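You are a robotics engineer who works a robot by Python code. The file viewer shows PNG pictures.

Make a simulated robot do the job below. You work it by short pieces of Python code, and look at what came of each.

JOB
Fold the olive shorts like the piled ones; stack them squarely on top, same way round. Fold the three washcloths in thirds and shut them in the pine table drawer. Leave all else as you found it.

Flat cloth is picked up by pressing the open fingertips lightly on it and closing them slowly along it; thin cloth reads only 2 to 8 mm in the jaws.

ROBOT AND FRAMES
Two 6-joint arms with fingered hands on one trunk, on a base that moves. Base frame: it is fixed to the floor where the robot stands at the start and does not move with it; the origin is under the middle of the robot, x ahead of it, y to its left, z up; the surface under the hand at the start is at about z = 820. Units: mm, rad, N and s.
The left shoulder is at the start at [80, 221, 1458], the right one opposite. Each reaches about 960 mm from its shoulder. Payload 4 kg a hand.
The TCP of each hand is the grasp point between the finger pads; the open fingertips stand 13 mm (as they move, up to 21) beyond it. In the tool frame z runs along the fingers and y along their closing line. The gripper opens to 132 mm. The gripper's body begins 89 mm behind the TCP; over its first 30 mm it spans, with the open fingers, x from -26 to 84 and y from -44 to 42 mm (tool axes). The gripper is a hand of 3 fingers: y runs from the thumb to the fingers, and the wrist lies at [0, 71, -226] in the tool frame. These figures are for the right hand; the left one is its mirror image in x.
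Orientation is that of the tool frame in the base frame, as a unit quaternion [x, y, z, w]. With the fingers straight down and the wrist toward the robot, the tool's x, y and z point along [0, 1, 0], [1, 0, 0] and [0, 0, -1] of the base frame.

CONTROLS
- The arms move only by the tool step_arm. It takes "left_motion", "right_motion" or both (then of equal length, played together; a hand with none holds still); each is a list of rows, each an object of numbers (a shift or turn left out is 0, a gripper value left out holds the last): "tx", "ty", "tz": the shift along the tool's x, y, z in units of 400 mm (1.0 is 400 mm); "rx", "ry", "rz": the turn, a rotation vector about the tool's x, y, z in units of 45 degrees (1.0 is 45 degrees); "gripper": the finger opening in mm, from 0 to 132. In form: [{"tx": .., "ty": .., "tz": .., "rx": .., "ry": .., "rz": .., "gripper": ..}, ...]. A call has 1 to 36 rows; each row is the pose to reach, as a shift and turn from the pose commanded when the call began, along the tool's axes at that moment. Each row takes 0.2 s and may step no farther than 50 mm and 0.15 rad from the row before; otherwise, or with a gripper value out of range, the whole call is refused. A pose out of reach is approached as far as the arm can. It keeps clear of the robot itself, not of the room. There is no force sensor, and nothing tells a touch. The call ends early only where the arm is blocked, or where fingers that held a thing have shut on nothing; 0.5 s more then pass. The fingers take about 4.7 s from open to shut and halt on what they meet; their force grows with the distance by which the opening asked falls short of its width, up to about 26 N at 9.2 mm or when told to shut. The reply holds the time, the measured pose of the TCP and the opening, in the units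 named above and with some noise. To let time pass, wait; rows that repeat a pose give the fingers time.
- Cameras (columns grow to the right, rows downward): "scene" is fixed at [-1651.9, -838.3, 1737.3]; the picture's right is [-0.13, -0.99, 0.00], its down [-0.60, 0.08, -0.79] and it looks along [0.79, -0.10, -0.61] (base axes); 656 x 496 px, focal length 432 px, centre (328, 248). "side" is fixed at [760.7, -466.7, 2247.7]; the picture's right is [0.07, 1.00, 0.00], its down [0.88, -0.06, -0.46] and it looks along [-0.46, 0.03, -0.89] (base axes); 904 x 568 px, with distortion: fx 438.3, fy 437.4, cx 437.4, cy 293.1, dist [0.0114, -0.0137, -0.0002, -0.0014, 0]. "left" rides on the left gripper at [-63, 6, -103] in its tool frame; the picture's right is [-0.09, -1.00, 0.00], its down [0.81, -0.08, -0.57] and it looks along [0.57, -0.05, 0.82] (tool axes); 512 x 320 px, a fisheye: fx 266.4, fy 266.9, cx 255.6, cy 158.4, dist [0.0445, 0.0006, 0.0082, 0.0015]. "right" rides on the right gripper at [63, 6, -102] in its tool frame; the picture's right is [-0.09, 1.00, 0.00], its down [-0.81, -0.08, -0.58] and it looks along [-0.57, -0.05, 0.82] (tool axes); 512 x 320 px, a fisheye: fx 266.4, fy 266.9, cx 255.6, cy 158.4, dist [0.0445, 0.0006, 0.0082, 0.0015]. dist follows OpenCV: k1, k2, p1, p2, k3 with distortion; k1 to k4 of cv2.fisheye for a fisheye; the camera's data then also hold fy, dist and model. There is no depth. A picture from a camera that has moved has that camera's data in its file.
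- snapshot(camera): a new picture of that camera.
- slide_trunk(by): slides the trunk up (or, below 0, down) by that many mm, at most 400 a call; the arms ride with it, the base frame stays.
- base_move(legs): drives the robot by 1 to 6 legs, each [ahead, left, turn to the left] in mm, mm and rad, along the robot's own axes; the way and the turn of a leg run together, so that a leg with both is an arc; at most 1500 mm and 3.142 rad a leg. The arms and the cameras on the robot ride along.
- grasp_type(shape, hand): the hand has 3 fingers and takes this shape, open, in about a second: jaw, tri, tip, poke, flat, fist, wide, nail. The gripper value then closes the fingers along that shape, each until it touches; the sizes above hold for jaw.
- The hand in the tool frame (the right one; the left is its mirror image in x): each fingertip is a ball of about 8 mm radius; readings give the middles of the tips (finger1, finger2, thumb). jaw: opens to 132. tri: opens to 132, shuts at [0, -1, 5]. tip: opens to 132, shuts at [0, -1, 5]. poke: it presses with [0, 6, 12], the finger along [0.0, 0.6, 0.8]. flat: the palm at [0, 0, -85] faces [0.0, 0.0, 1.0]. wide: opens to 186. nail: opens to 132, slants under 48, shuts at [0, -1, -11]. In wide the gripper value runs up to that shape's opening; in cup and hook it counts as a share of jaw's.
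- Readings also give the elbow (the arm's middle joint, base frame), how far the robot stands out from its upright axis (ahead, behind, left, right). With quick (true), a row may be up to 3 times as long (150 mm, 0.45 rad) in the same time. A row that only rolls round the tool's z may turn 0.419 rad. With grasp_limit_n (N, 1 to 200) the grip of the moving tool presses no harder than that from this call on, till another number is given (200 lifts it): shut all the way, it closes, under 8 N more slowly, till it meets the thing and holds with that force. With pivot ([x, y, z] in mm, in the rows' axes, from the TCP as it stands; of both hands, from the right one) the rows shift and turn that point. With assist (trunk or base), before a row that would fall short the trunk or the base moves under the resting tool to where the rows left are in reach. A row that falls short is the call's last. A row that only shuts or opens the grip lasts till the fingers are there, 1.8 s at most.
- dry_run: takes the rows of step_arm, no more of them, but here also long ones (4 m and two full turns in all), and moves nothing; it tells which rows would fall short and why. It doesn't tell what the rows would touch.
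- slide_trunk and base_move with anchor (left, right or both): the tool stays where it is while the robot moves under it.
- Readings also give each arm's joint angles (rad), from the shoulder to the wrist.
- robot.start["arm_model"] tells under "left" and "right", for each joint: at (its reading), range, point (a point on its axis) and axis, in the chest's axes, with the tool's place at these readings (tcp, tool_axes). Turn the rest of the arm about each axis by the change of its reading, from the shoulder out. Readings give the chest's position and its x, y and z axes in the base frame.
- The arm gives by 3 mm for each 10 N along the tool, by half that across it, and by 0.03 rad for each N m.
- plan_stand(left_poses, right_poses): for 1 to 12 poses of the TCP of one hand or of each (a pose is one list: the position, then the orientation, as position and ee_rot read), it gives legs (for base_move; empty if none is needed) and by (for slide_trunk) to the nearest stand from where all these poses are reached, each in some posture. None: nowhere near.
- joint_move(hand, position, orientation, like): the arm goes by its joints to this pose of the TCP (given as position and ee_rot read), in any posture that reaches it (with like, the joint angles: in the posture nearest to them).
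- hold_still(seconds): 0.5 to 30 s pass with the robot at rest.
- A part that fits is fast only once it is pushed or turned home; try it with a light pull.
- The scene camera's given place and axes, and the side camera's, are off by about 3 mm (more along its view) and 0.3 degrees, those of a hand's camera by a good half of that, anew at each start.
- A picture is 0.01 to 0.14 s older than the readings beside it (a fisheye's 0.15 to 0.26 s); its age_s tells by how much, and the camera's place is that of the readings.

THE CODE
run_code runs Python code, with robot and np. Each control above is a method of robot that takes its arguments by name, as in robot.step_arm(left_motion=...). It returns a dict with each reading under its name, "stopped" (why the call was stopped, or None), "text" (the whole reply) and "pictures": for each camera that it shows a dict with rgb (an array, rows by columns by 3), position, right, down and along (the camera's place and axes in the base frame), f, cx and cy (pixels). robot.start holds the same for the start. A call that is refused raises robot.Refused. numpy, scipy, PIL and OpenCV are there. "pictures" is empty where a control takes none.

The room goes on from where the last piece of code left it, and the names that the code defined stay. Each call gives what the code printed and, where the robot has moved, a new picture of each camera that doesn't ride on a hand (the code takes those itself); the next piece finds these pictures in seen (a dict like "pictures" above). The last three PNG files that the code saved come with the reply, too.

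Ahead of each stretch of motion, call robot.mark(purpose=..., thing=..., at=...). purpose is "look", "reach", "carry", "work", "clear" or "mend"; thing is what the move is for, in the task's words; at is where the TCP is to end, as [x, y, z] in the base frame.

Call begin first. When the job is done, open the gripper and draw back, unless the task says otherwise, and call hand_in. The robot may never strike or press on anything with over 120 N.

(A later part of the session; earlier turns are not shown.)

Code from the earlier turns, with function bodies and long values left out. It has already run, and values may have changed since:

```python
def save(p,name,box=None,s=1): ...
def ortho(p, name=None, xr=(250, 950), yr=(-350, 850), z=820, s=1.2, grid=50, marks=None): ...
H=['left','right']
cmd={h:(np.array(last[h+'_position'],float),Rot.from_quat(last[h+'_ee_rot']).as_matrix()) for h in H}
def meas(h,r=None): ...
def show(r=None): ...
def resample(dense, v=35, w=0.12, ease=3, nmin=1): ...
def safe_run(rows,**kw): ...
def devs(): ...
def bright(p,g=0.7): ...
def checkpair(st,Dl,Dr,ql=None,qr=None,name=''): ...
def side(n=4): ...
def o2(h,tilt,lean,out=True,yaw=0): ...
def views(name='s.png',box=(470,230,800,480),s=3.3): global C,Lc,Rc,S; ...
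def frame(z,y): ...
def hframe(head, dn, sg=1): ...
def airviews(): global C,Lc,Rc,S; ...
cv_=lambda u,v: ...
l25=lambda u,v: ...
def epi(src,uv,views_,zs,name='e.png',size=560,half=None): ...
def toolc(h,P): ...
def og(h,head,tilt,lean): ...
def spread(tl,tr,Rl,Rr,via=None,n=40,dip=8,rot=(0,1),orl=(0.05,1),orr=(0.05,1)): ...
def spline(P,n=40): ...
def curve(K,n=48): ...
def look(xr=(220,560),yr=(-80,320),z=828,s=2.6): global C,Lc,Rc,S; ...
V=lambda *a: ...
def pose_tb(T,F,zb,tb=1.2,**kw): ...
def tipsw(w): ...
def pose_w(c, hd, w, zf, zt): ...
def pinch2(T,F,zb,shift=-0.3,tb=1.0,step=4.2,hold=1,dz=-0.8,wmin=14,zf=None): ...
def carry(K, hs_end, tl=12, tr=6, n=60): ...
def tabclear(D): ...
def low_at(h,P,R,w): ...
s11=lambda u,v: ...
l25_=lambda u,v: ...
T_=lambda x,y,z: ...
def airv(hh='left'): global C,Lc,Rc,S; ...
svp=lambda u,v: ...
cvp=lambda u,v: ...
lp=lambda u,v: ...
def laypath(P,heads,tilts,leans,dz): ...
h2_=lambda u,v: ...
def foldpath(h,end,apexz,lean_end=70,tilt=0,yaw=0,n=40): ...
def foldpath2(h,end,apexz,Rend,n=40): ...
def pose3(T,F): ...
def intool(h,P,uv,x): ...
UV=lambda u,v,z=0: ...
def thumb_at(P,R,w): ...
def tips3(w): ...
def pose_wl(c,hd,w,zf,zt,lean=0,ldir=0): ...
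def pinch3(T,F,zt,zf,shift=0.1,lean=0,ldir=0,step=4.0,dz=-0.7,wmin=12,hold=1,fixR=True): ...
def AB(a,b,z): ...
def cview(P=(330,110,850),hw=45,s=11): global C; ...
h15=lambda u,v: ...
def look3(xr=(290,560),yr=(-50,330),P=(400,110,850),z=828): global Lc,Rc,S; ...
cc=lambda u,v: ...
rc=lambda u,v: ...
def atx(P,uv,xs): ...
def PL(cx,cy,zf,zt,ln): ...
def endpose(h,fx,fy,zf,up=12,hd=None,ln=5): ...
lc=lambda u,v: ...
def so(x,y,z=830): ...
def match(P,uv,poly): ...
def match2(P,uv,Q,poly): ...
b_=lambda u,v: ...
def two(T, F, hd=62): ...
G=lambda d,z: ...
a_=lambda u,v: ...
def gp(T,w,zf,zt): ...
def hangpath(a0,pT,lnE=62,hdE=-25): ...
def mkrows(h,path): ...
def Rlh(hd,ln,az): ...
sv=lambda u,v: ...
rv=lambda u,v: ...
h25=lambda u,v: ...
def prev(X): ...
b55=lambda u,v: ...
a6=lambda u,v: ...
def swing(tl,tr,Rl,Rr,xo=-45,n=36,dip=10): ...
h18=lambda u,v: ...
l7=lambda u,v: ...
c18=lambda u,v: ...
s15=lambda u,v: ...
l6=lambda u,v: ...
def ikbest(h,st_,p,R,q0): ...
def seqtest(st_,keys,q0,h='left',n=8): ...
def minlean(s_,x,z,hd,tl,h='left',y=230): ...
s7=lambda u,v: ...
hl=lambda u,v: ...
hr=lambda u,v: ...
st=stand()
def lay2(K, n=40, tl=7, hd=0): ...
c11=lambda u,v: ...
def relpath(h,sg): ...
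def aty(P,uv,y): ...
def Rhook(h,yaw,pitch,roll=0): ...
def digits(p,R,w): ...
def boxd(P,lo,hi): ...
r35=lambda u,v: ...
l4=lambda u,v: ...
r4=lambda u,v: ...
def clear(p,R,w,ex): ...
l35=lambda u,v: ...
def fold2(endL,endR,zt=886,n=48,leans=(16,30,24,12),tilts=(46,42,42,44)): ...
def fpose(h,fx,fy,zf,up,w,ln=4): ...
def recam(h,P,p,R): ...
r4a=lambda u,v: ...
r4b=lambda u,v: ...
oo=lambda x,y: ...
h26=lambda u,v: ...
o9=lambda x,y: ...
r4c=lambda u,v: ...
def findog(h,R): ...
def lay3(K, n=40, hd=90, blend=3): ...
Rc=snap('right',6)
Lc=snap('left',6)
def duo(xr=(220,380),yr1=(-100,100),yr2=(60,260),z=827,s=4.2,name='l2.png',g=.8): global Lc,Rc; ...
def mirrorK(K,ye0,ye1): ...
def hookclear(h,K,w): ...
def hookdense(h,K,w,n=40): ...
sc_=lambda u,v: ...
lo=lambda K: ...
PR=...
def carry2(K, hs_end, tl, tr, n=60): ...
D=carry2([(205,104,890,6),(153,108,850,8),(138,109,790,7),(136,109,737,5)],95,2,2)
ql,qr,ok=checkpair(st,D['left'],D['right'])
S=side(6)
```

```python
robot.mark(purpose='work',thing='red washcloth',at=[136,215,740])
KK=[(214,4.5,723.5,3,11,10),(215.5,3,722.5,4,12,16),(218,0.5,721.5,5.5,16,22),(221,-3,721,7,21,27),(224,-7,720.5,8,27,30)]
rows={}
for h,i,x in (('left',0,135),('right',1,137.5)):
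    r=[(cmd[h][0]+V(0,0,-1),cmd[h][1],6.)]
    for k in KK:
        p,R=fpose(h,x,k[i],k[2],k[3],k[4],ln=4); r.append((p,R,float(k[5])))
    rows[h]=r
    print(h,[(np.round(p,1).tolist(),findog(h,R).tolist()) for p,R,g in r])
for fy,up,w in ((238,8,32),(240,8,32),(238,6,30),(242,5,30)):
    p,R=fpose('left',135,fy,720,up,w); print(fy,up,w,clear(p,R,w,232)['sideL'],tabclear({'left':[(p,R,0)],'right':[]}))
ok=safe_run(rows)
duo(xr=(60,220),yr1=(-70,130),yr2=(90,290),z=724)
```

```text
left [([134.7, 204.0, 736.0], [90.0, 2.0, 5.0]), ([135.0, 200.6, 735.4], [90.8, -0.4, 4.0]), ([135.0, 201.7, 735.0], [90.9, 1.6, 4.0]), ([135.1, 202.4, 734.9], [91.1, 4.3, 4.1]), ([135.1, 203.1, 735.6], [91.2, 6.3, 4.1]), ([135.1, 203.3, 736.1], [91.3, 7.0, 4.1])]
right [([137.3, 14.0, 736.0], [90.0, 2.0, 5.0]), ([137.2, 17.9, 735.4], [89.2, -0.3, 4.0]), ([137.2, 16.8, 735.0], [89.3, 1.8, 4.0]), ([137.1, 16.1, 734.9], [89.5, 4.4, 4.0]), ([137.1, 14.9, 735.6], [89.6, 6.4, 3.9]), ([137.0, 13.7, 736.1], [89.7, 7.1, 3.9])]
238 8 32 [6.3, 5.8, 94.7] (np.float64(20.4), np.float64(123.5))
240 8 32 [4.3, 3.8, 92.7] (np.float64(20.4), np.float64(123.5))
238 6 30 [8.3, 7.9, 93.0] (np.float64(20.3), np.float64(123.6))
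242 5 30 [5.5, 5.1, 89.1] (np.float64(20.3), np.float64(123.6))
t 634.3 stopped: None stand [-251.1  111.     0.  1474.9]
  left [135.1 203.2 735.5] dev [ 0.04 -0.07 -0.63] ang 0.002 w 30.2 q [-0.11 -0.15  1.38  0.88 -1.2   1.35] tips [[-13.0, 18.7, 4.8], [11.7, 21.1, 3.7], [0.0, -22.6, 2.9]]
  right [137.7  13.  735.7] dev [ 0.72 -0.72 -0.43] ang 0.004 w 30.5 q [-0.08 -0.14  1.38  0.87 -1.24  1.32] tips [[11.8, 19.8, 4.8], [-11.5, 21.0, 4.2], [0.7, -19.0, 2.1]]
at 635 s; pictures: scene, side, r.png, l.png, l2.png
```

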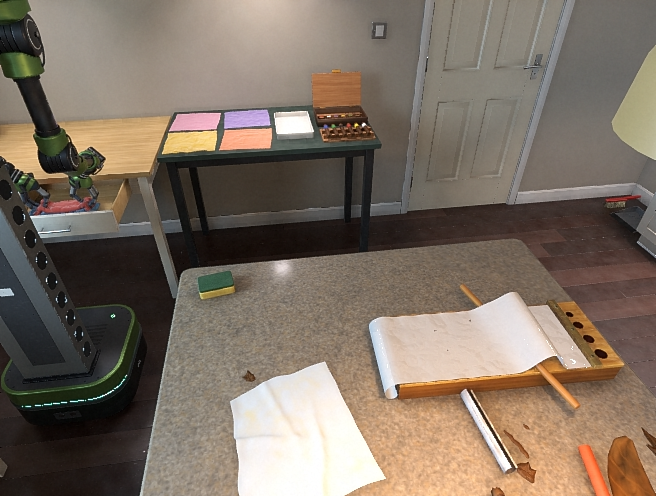

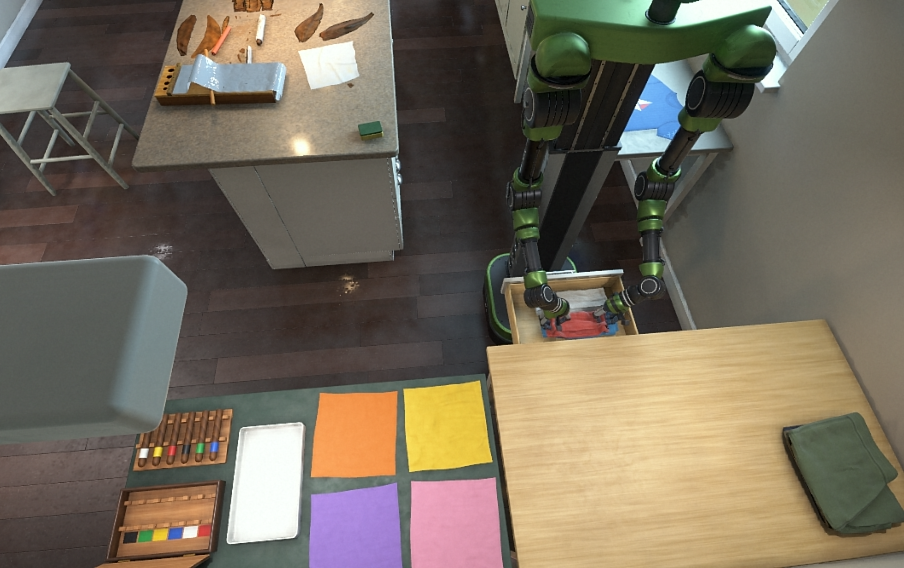

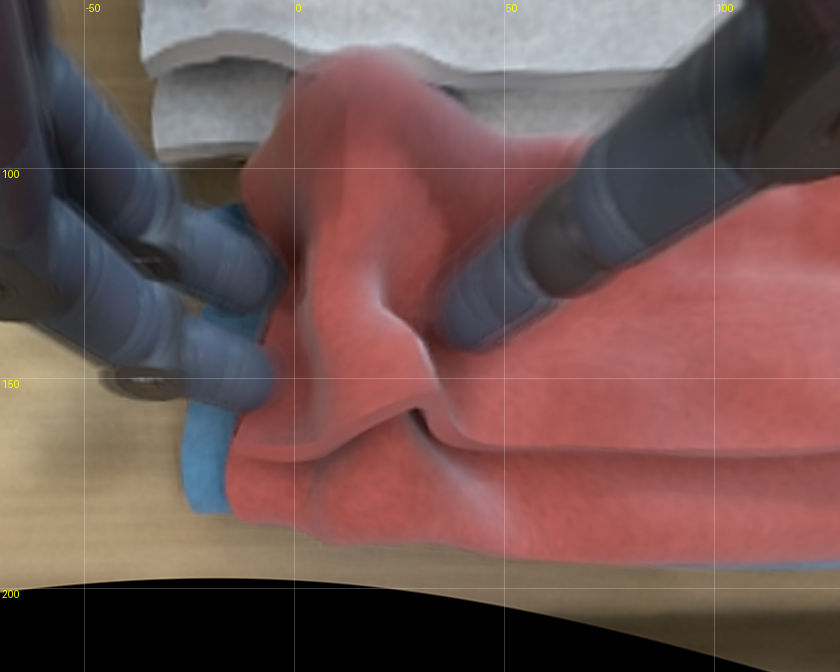

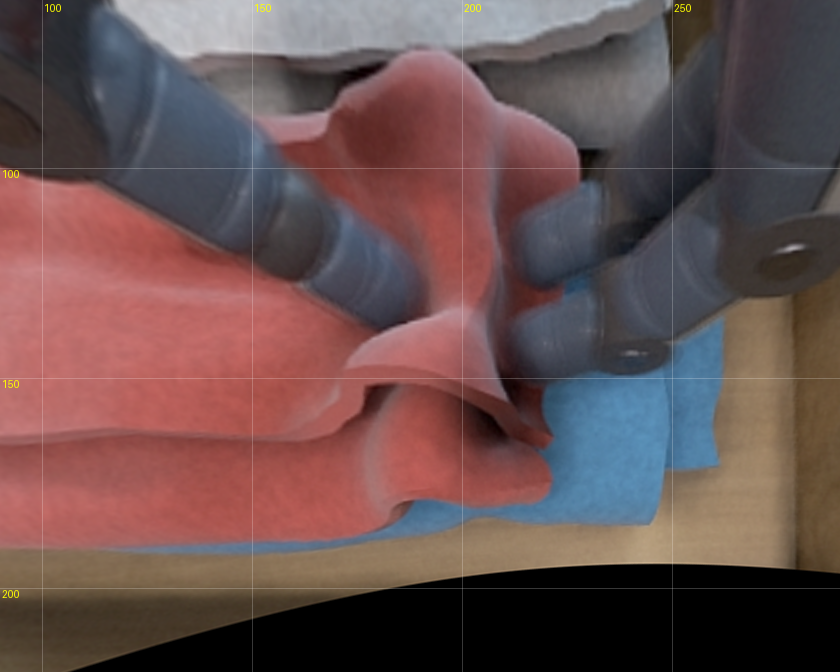

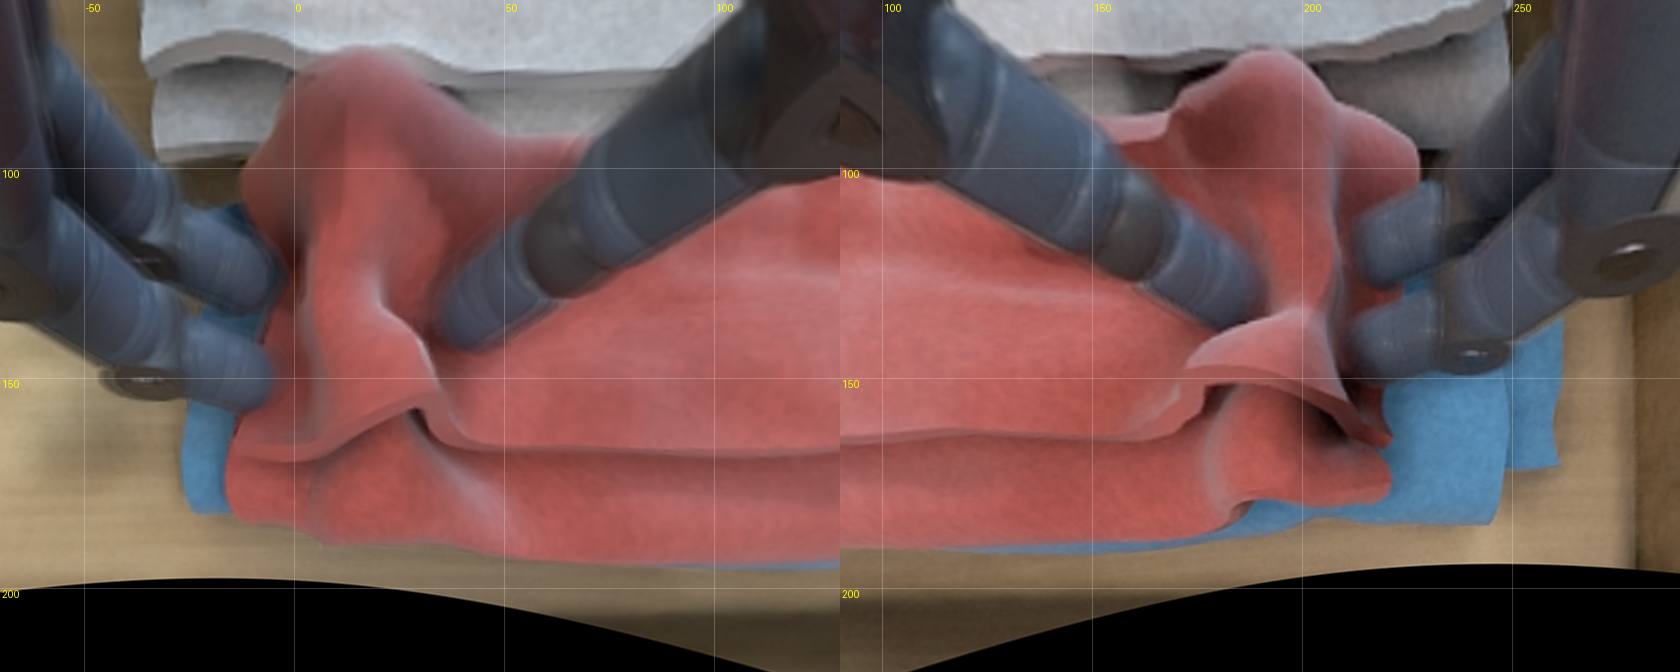

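```python
duo(xr=(60,220),yr1=(-70,130),yr2=(90,290),z=722); S=side(6); ortho(bright(S,.85),'o.png',(-40,230),(-130,310),z=720,s=2.3)
save(np.hstack([bright(Lc,.8)['rgb'],bright(Rc,.8)['rgb']]),'l.png',None,1.7)
r_=robot.dry_run(left_motion=[{'tx':0}]); print(r_['text'][:600])
```

```text
every row is in reach
left fingertips at the last pose, as now bent (base frame): [[147.0, 217.0, 731.0], [123.0, 218.0, 729.0], [136.0, 185.0, 736.0]]
at 635 s; pictures: scene, side, l2.png, o.png, l.png
```

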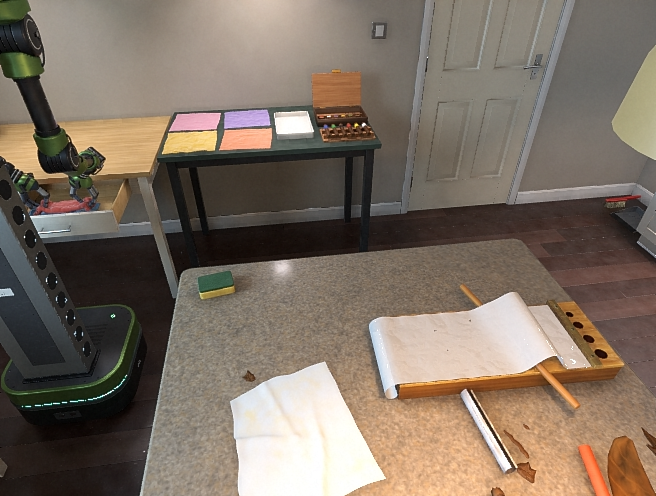

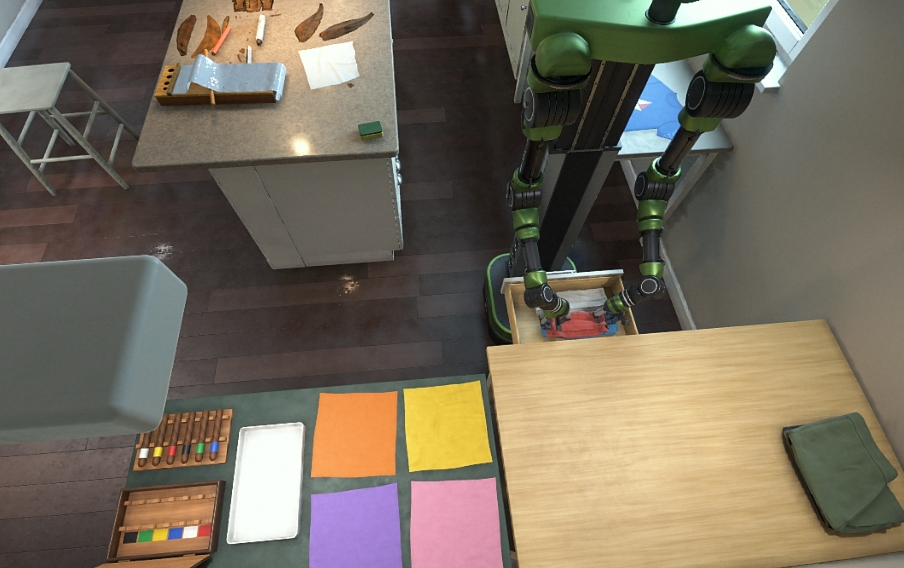

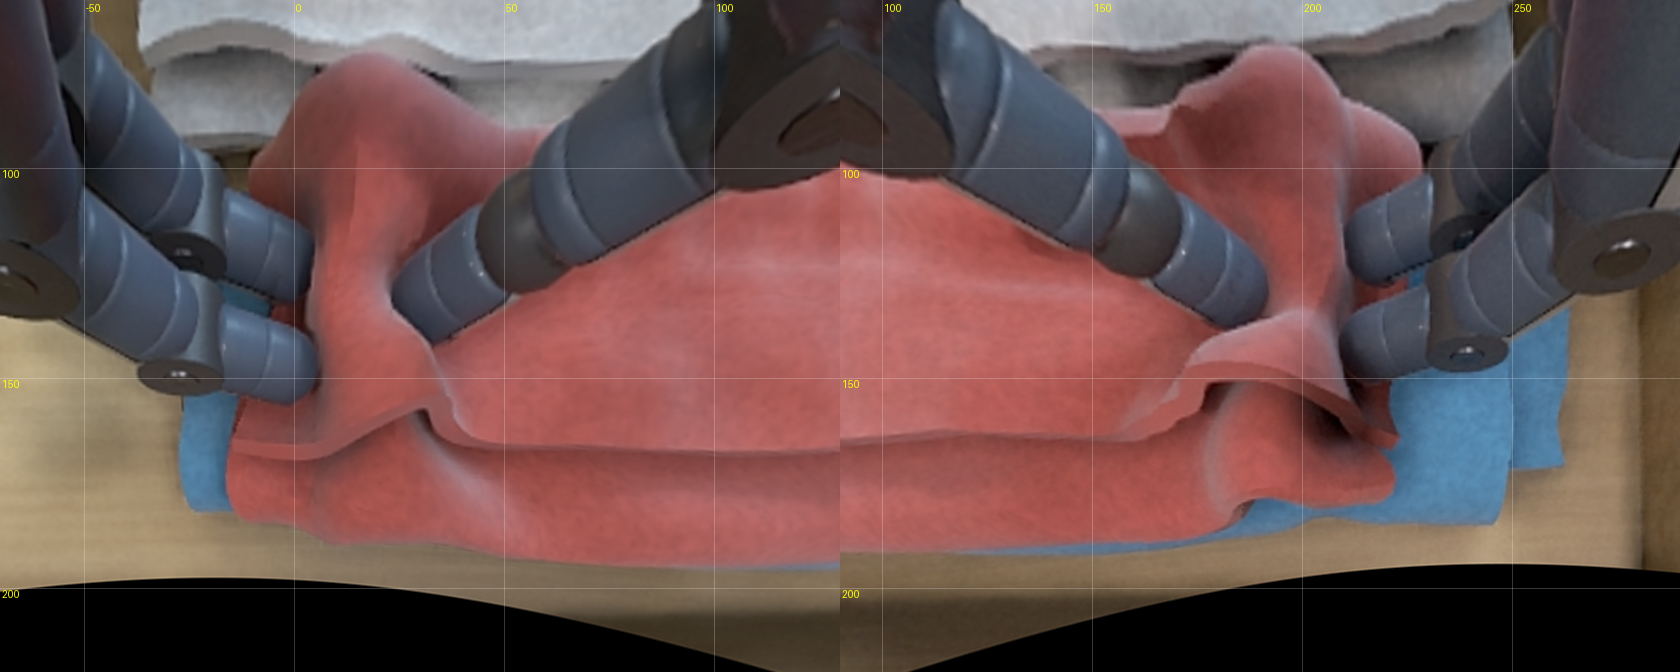

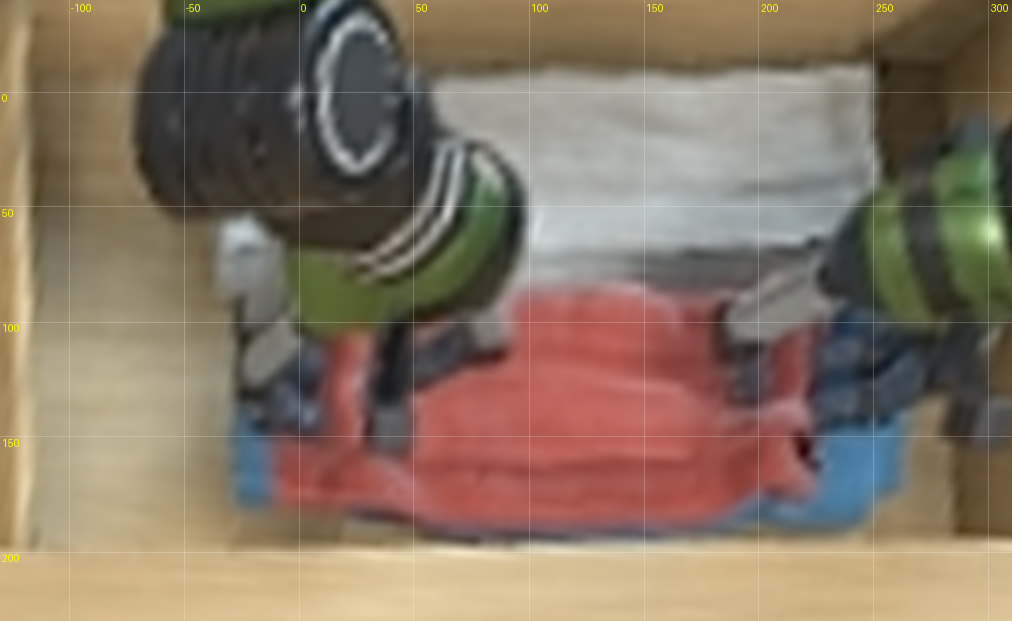

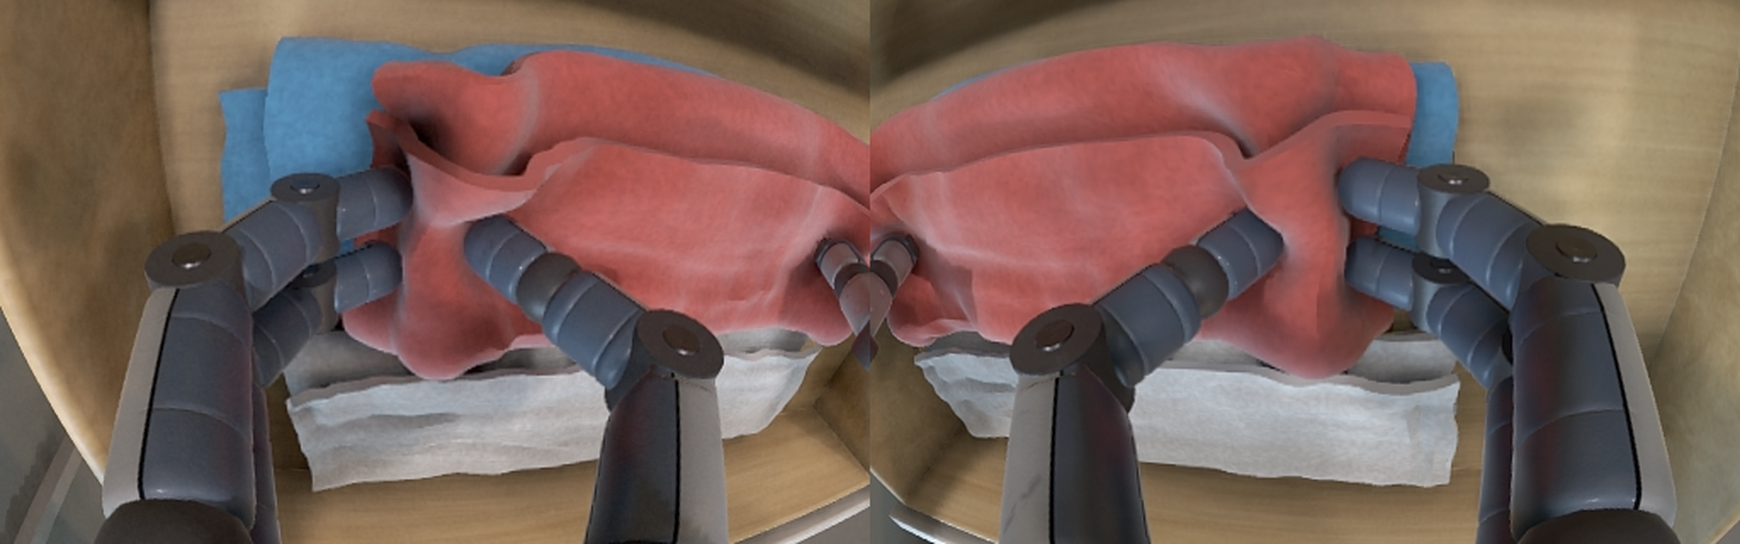

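```python
last=robot.hold_still(seconds=0.5); show()
for h in H:
    p,R=meas(h); print(h,[np.round(p+R@V(*t),1).tolist() for t in last[h+'_fingertips']])
duo(xr=(60,220),yr1=(-70,130),yr2=(90,290),z=722)
```

```text
t 635.5 stopped: None stand [-251.1  111.     0.  1475. ]
  left [135.1 203.2 735.7] dev [ 0.04 -0.07 -0.43] ang 0.002 w 20.4 q [-0.11 -0.15  1.38  0.88 -1.2   1.35] tips [[-12.4, 16.4, 4.8], [11.9, 16.2, 5.6], [0.1, -19.0, 3.8]]
  right [137.9  13.2 736. ] dev [ 0.92 -0.52 -0.13] ang 0.004 w 21.6 q [-0.08 -0.14  1.38  0.87 -1.25  1.32] tips [[12.6, 17.1, 3.9], [-12.0, 17.1, 3.5], [0.0, -17.5, 3.2]]
left [[147.6, 219.2, 729.8], [123.4, 218.3, 727.3], [135.5, 183.9, 734.3]]
right [[150.9, -3.3, 731.0], [126.4, -3.4, 729.7], [137.9, 31.0, 734.9]]
at 636 s; pictures: scene, side, r.png, l.png, l2.png
```

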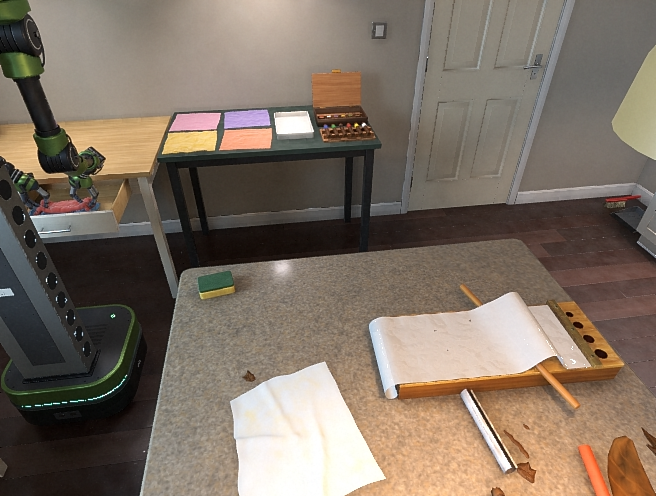

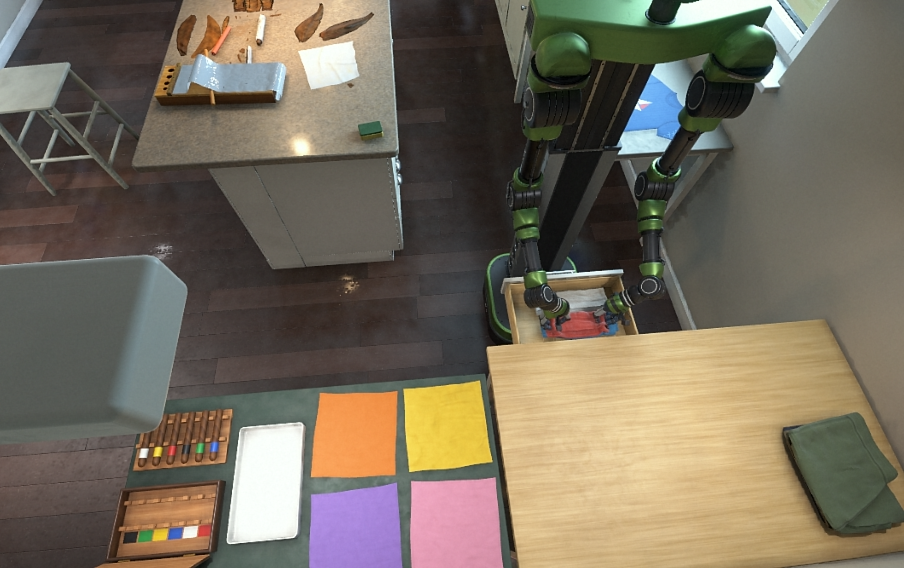

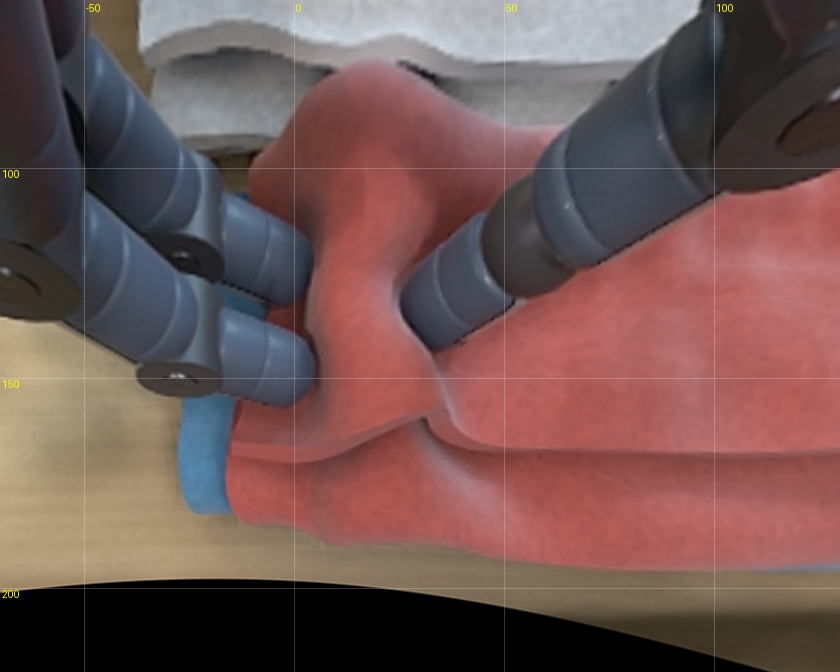

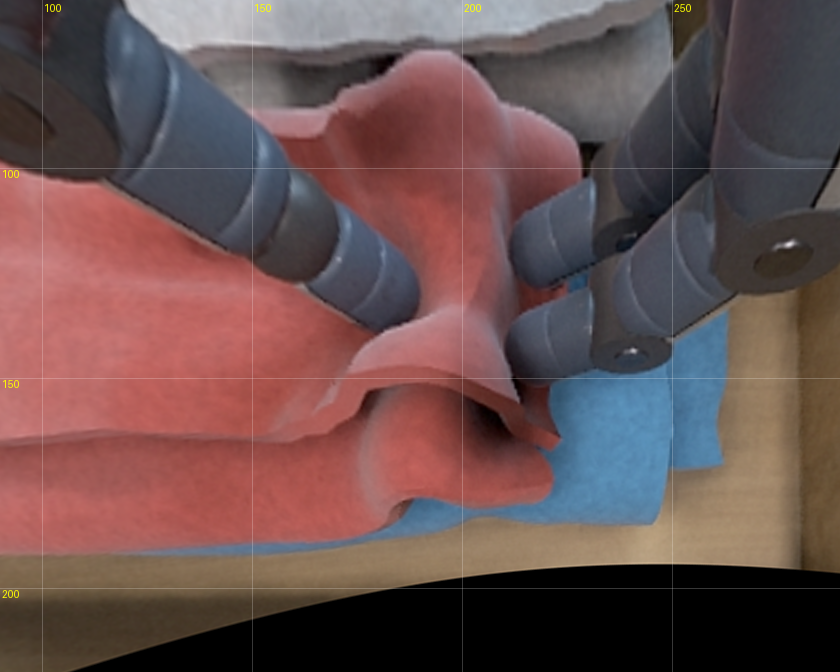

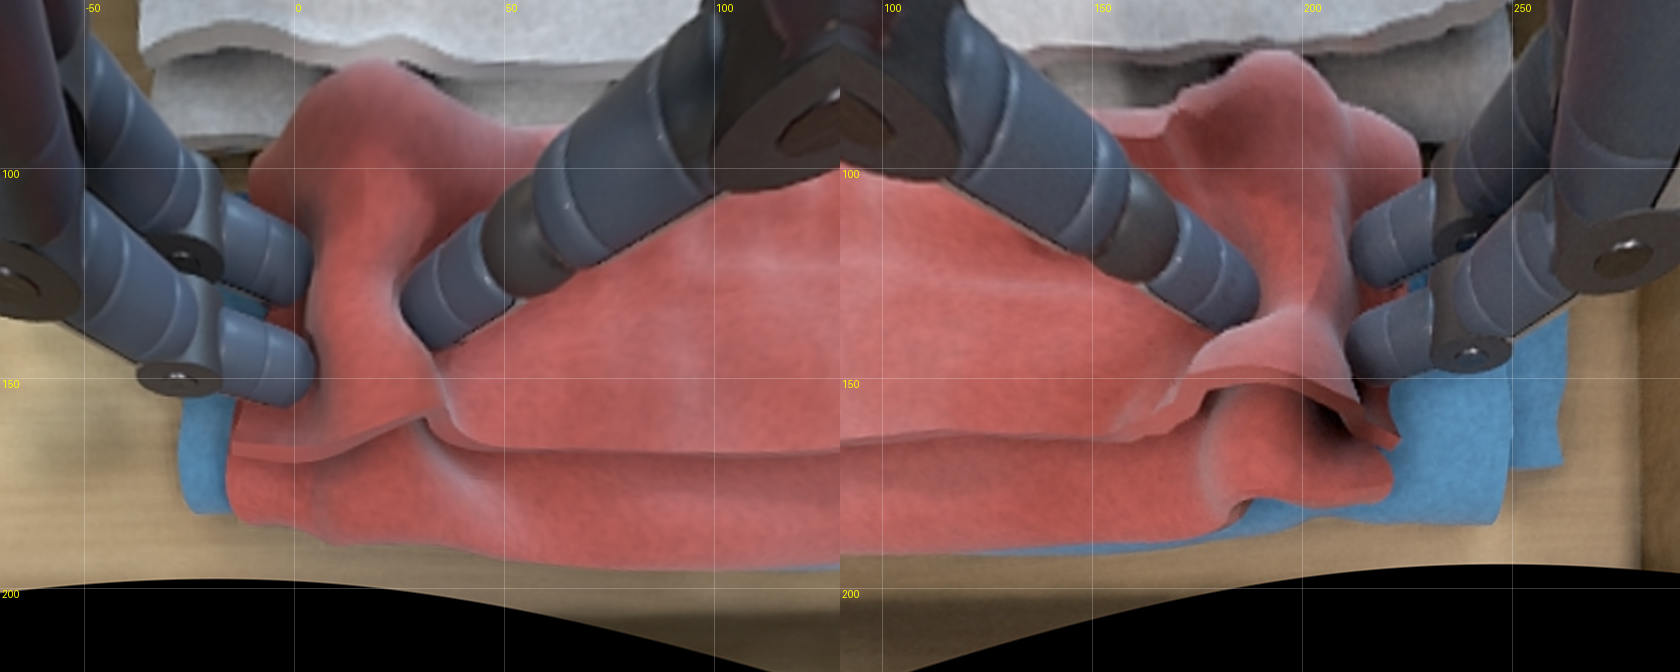

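```python
rows={}
for h,x,fy in (('left',135,215.5),('right',137.5,-0.5)):
    r=[]
    for zf,up in ((720.5,9),(718.5,11),(716.5,12),(716.5,12),(716.5,12)):
        p,R=fpose(h,x,fy,zf,up,26,ln=3); r.append((p,R,26.))
    rows[h]=r
ok=safe_run(rows)
for h in H:
    p,R=meas(h); print(h,[np.round(p+R@V(*t),1).tolist() for t in last[h+'_fingertips']])
duo(xr=(60,220),yr1=(-70,130),yr2=(90,290),z=720)
```

```text
t 637.0 stopped: None stand [-251.1  111.     0.  1475. ]
  left [135.4 195.5 733.7] dev [ 0.3  -0.57 -0.15] ang 0.004 w 27.4 q [-0.07 -0.12  1.32  0.99 -1.25  1.27] tips [[-12.0, 22.0, 4.7], [12.0, 21.2, 4.8], [0.0, -22.0, 3.9]]
  right [138.1  18.7 734.8] dev [ 1.04 -0.22  0.95] ang 0.005 w 27.4 q [-0.02 -0.12  1.32  0.97 -1.3   1.24] tips [[12.4, 21.7, 4.8], [-11.8, 21.4, 5.2], [0.9, -23.3, 3.9]]
left [[147.3, 216.2, 724.8], [123.3, 214.7, 723.6], [136.0, 173.2, 734.9]]
right [[150.9, -1.4, 725.9], [126.8, -1.0, 724.4], [139.0, 42.3, 736.3]]
at 637 s; pictures: scene, side, r.png, l.png, l2.png
```

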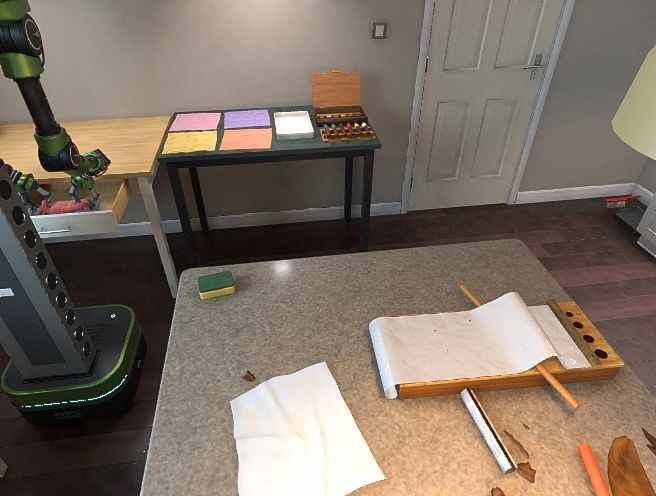

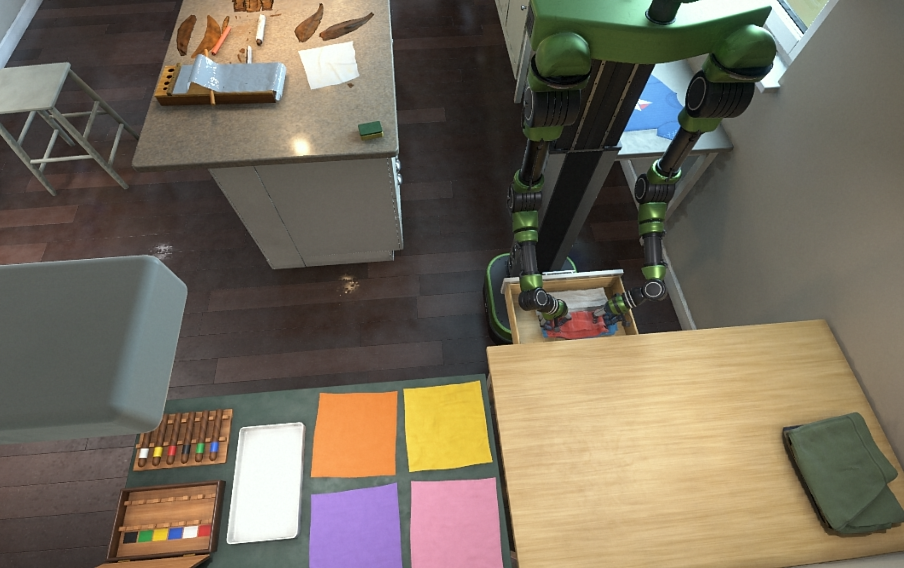

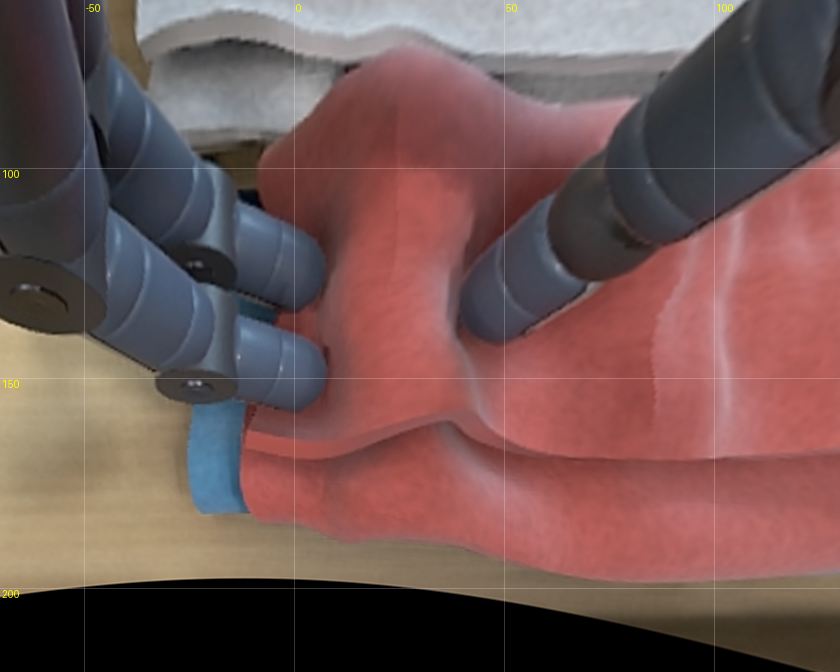

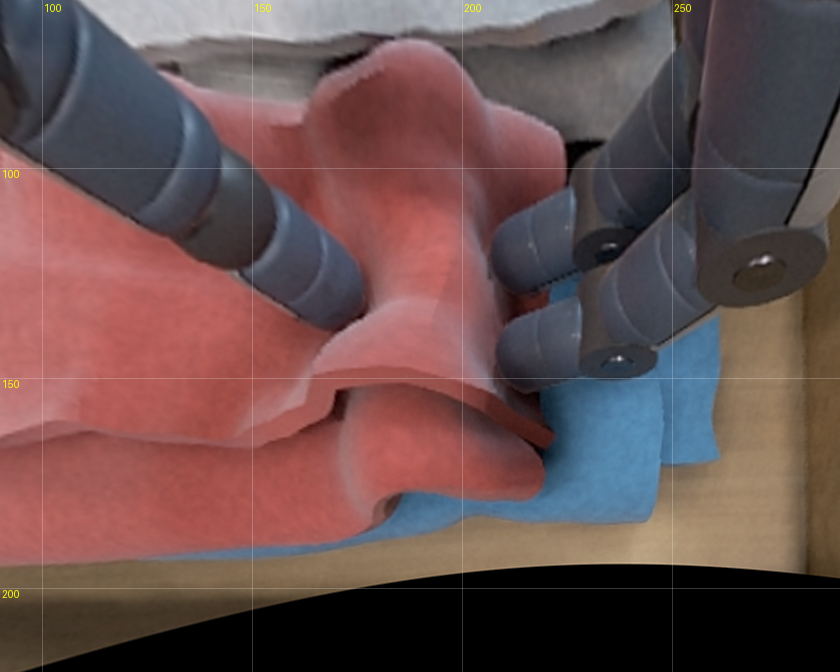

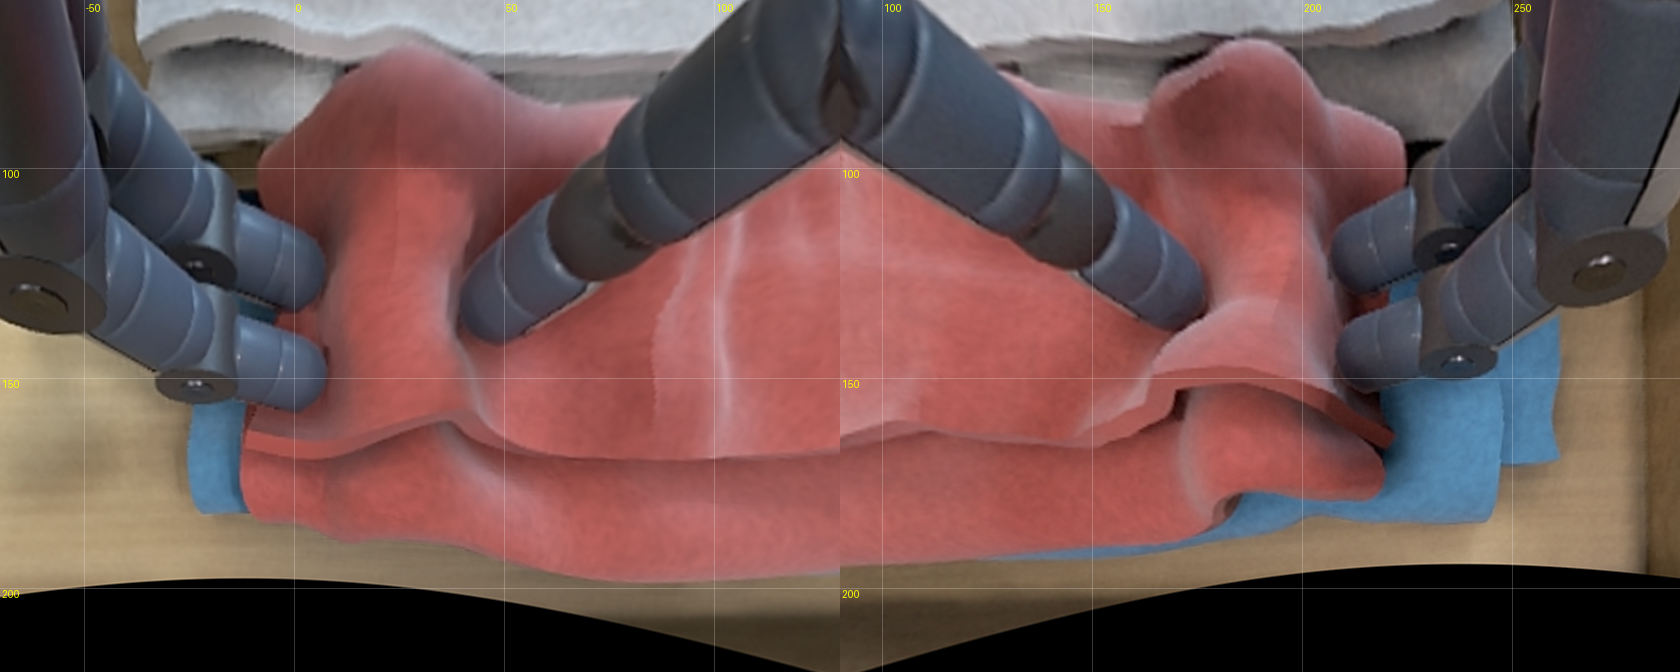

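```python
rows={}
for h,x,y0_,y1_,zf,up1 in (('left',135,215.5,241,714.6,7),('right',137.5,-0.5,-27,715.6,12)):
    r=[]
    for f in (0,0.08,0.25,0.45,0.65,0.85,1,1):
        p,R=fpose(h,x,y0_+(y1_-y0_)*f,zf,12+(up1-12)*f**2,26,ln=3); r.append((p,R,None))
    rows[h]=r
print(np.min([clear(p,R,27,232)['sideL'] for p,R,_ in rows['left']],0),tabclear(rows))
ok=safe_run(rows)
duo(xr=(60,220),yr1=(-70,130),yr2=(90,290),z=720); S=side(6); ortho(bright(S,.85),'o.png',(-40,230),(-130,310),z=720,s=2.3)
save(np.hstack([bright(Lc,.8)['rgb'],bright(Rc,.8)['rgb']]),'l.png',None,1.7)
```

```text
[ 3.2  2.7 86.3] (np.float64(14.2), np.float64(123.5))
t 639.3 stopped: None stand [-251.1  111.     0.  1475. ]
  left [135.4 219.3 729.6] dev [ 0.28 -1.33  0.05] ang 0.004 w 26.9 q [-0.07 -0.13  1.36  0.86 -1.24  1.33] tips [[-12.5, 20.6, 5.4], [12.8, 22.0, 6.1], [0.9, -22.7, 4.8]]
  right [137.8  -7.5 733.2] dev [0.74 0.08 0.25] ang 0.005 w 24.4 q [ 0.07 -0.11  1.31  0.96 -1.37  1.19] tips [[12.0, 17.2, 4.1], [-11.3, 15.9, 4.5], [0.7, -19.9, 2.7]]
at 639 s; pictures: scene, side, l2.png, o.png, l.png
```

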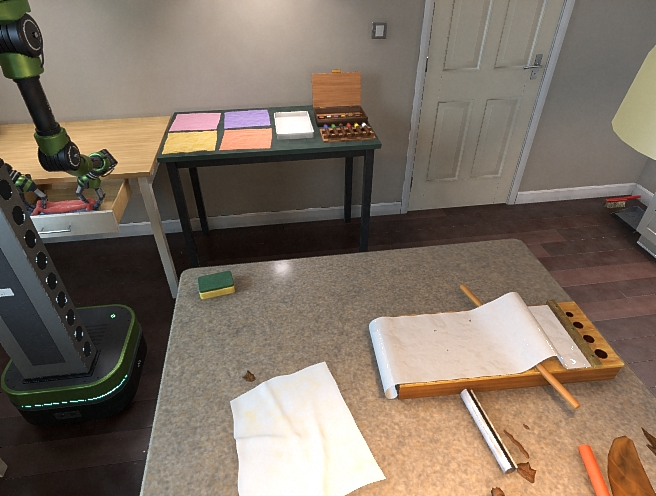

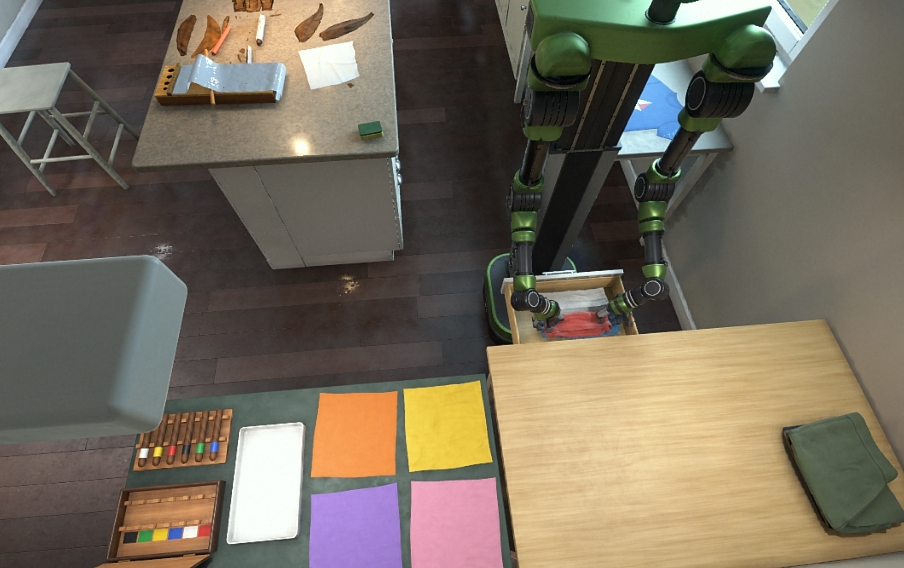

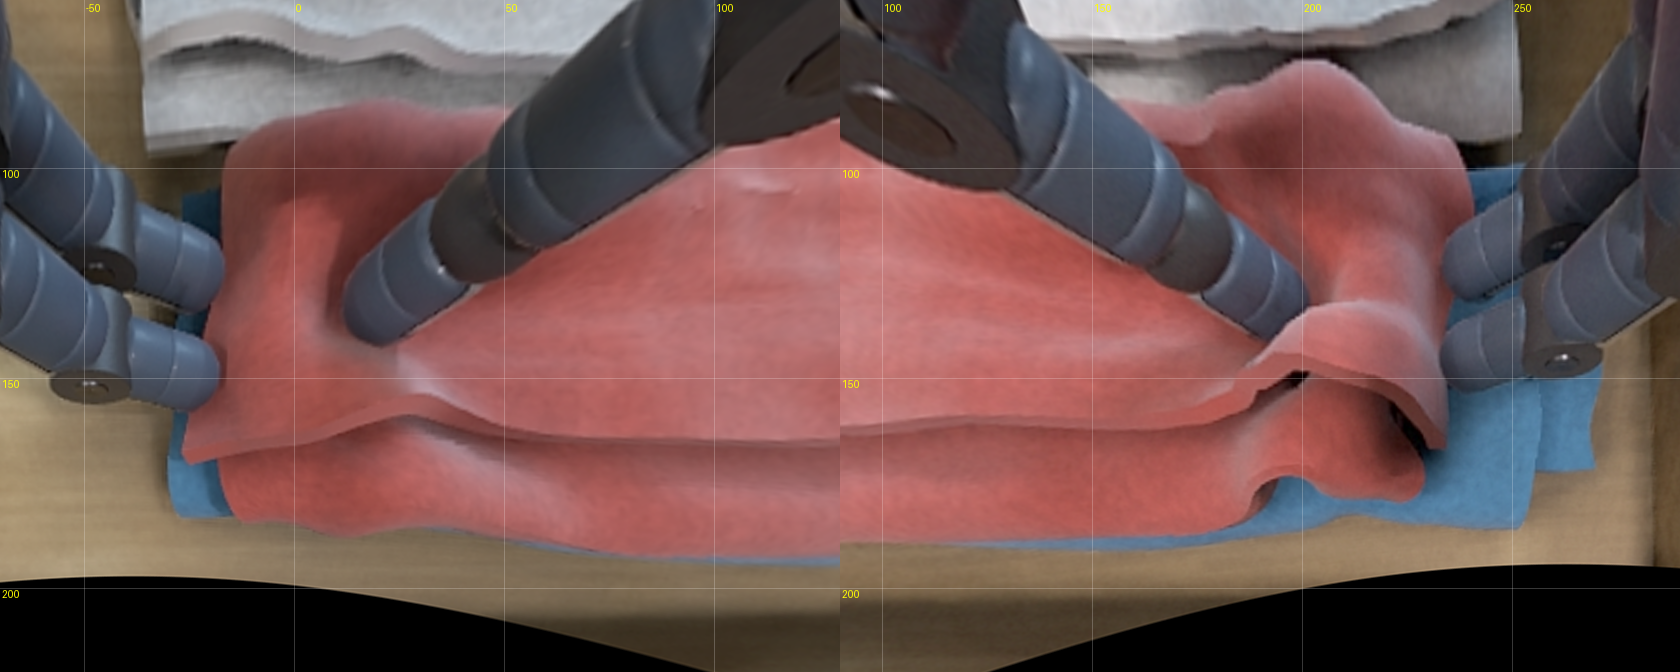

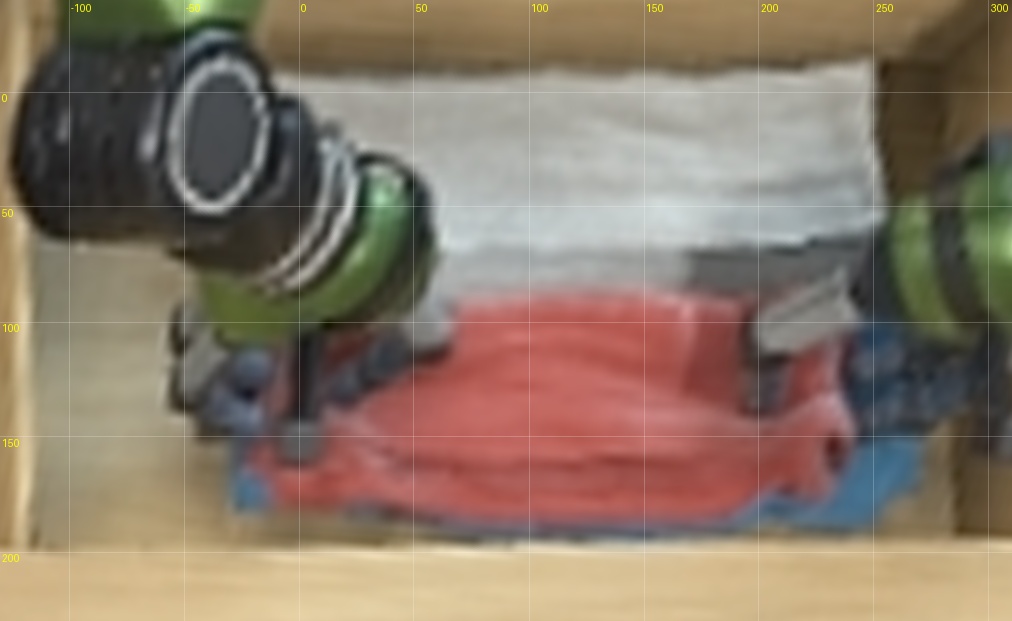

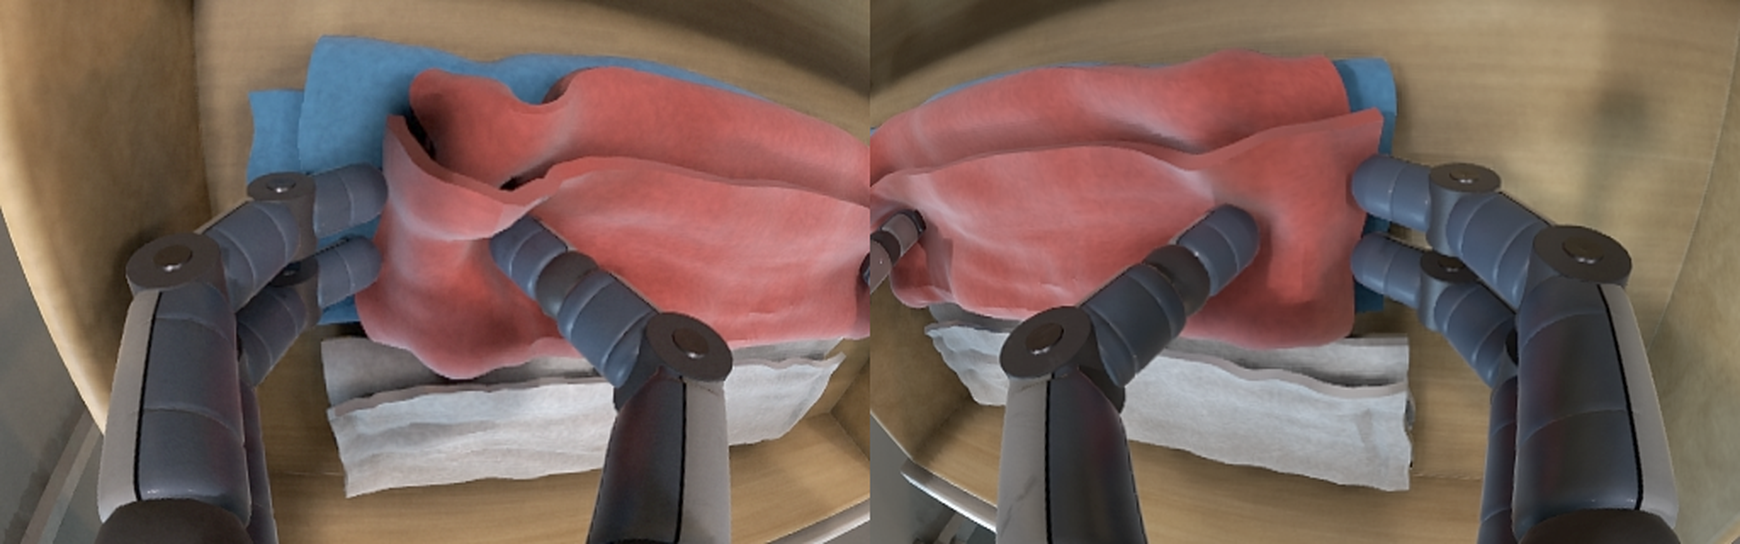

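```python
L=[];Rr=[]
for fy,zf,up,w,g in ((240.5,711,5,27,27),(240.5,708.5,7,27,27),(240.5,707.5,8,27,27),(240.5,707.5,8,27,32),(240.5,707.5,8,30,37),(240.5,707.5,8,35,42),(240.5,707.5,8,40,47),(240.5,707.5,8,45,52),(240.5,707.5,8,50,57),(240.5,707.5,8,55,57),(240.5,707.5,8,57,57),(240.5,707.5,8,57,57)):
    p,R=fpose('left',135.5,fy,zf,up,w,ln=3); L.append((p,R,float(g)))
for fy,zf,up in ((-27,721,12),(-26,729,11),(-20,736,10),(-9,739,10),(2,738,10),(8,733,11),(9.5,727,12),(10,721,13),(10,717.5,13),(10,715.3,13),(10,715.3,13),(10,715.3,13)):
    p,R=fpose('right',137.5,fy,zf,up,26,ln=4); Rr.append((p,R,None))
rows={'left':L,'right':Rr}
print([clear(p,R,g,232)['sideL'][1] for p,R,g in L],tabclear(rows))
print([np.round(p+R@tips3(min(g,57))[2],0).tolist() for p,R,g in L[::3]])
```

```text
[6.2, 3.8, 2.6, 0.2, -0.5, -0.1, 0.3, 0.7, 1.1, 3.8, 4.9, 4.9] (np.float64(15.8), np.float64(123.4))
[[136.0, 197.0, 724.0], [136.0, 195.0, 723.0], [136.0, 181.0, 724.0], [136.0, 168.0, 724.0]]
at 639 s; pictures: none, as the robot has not moved
```

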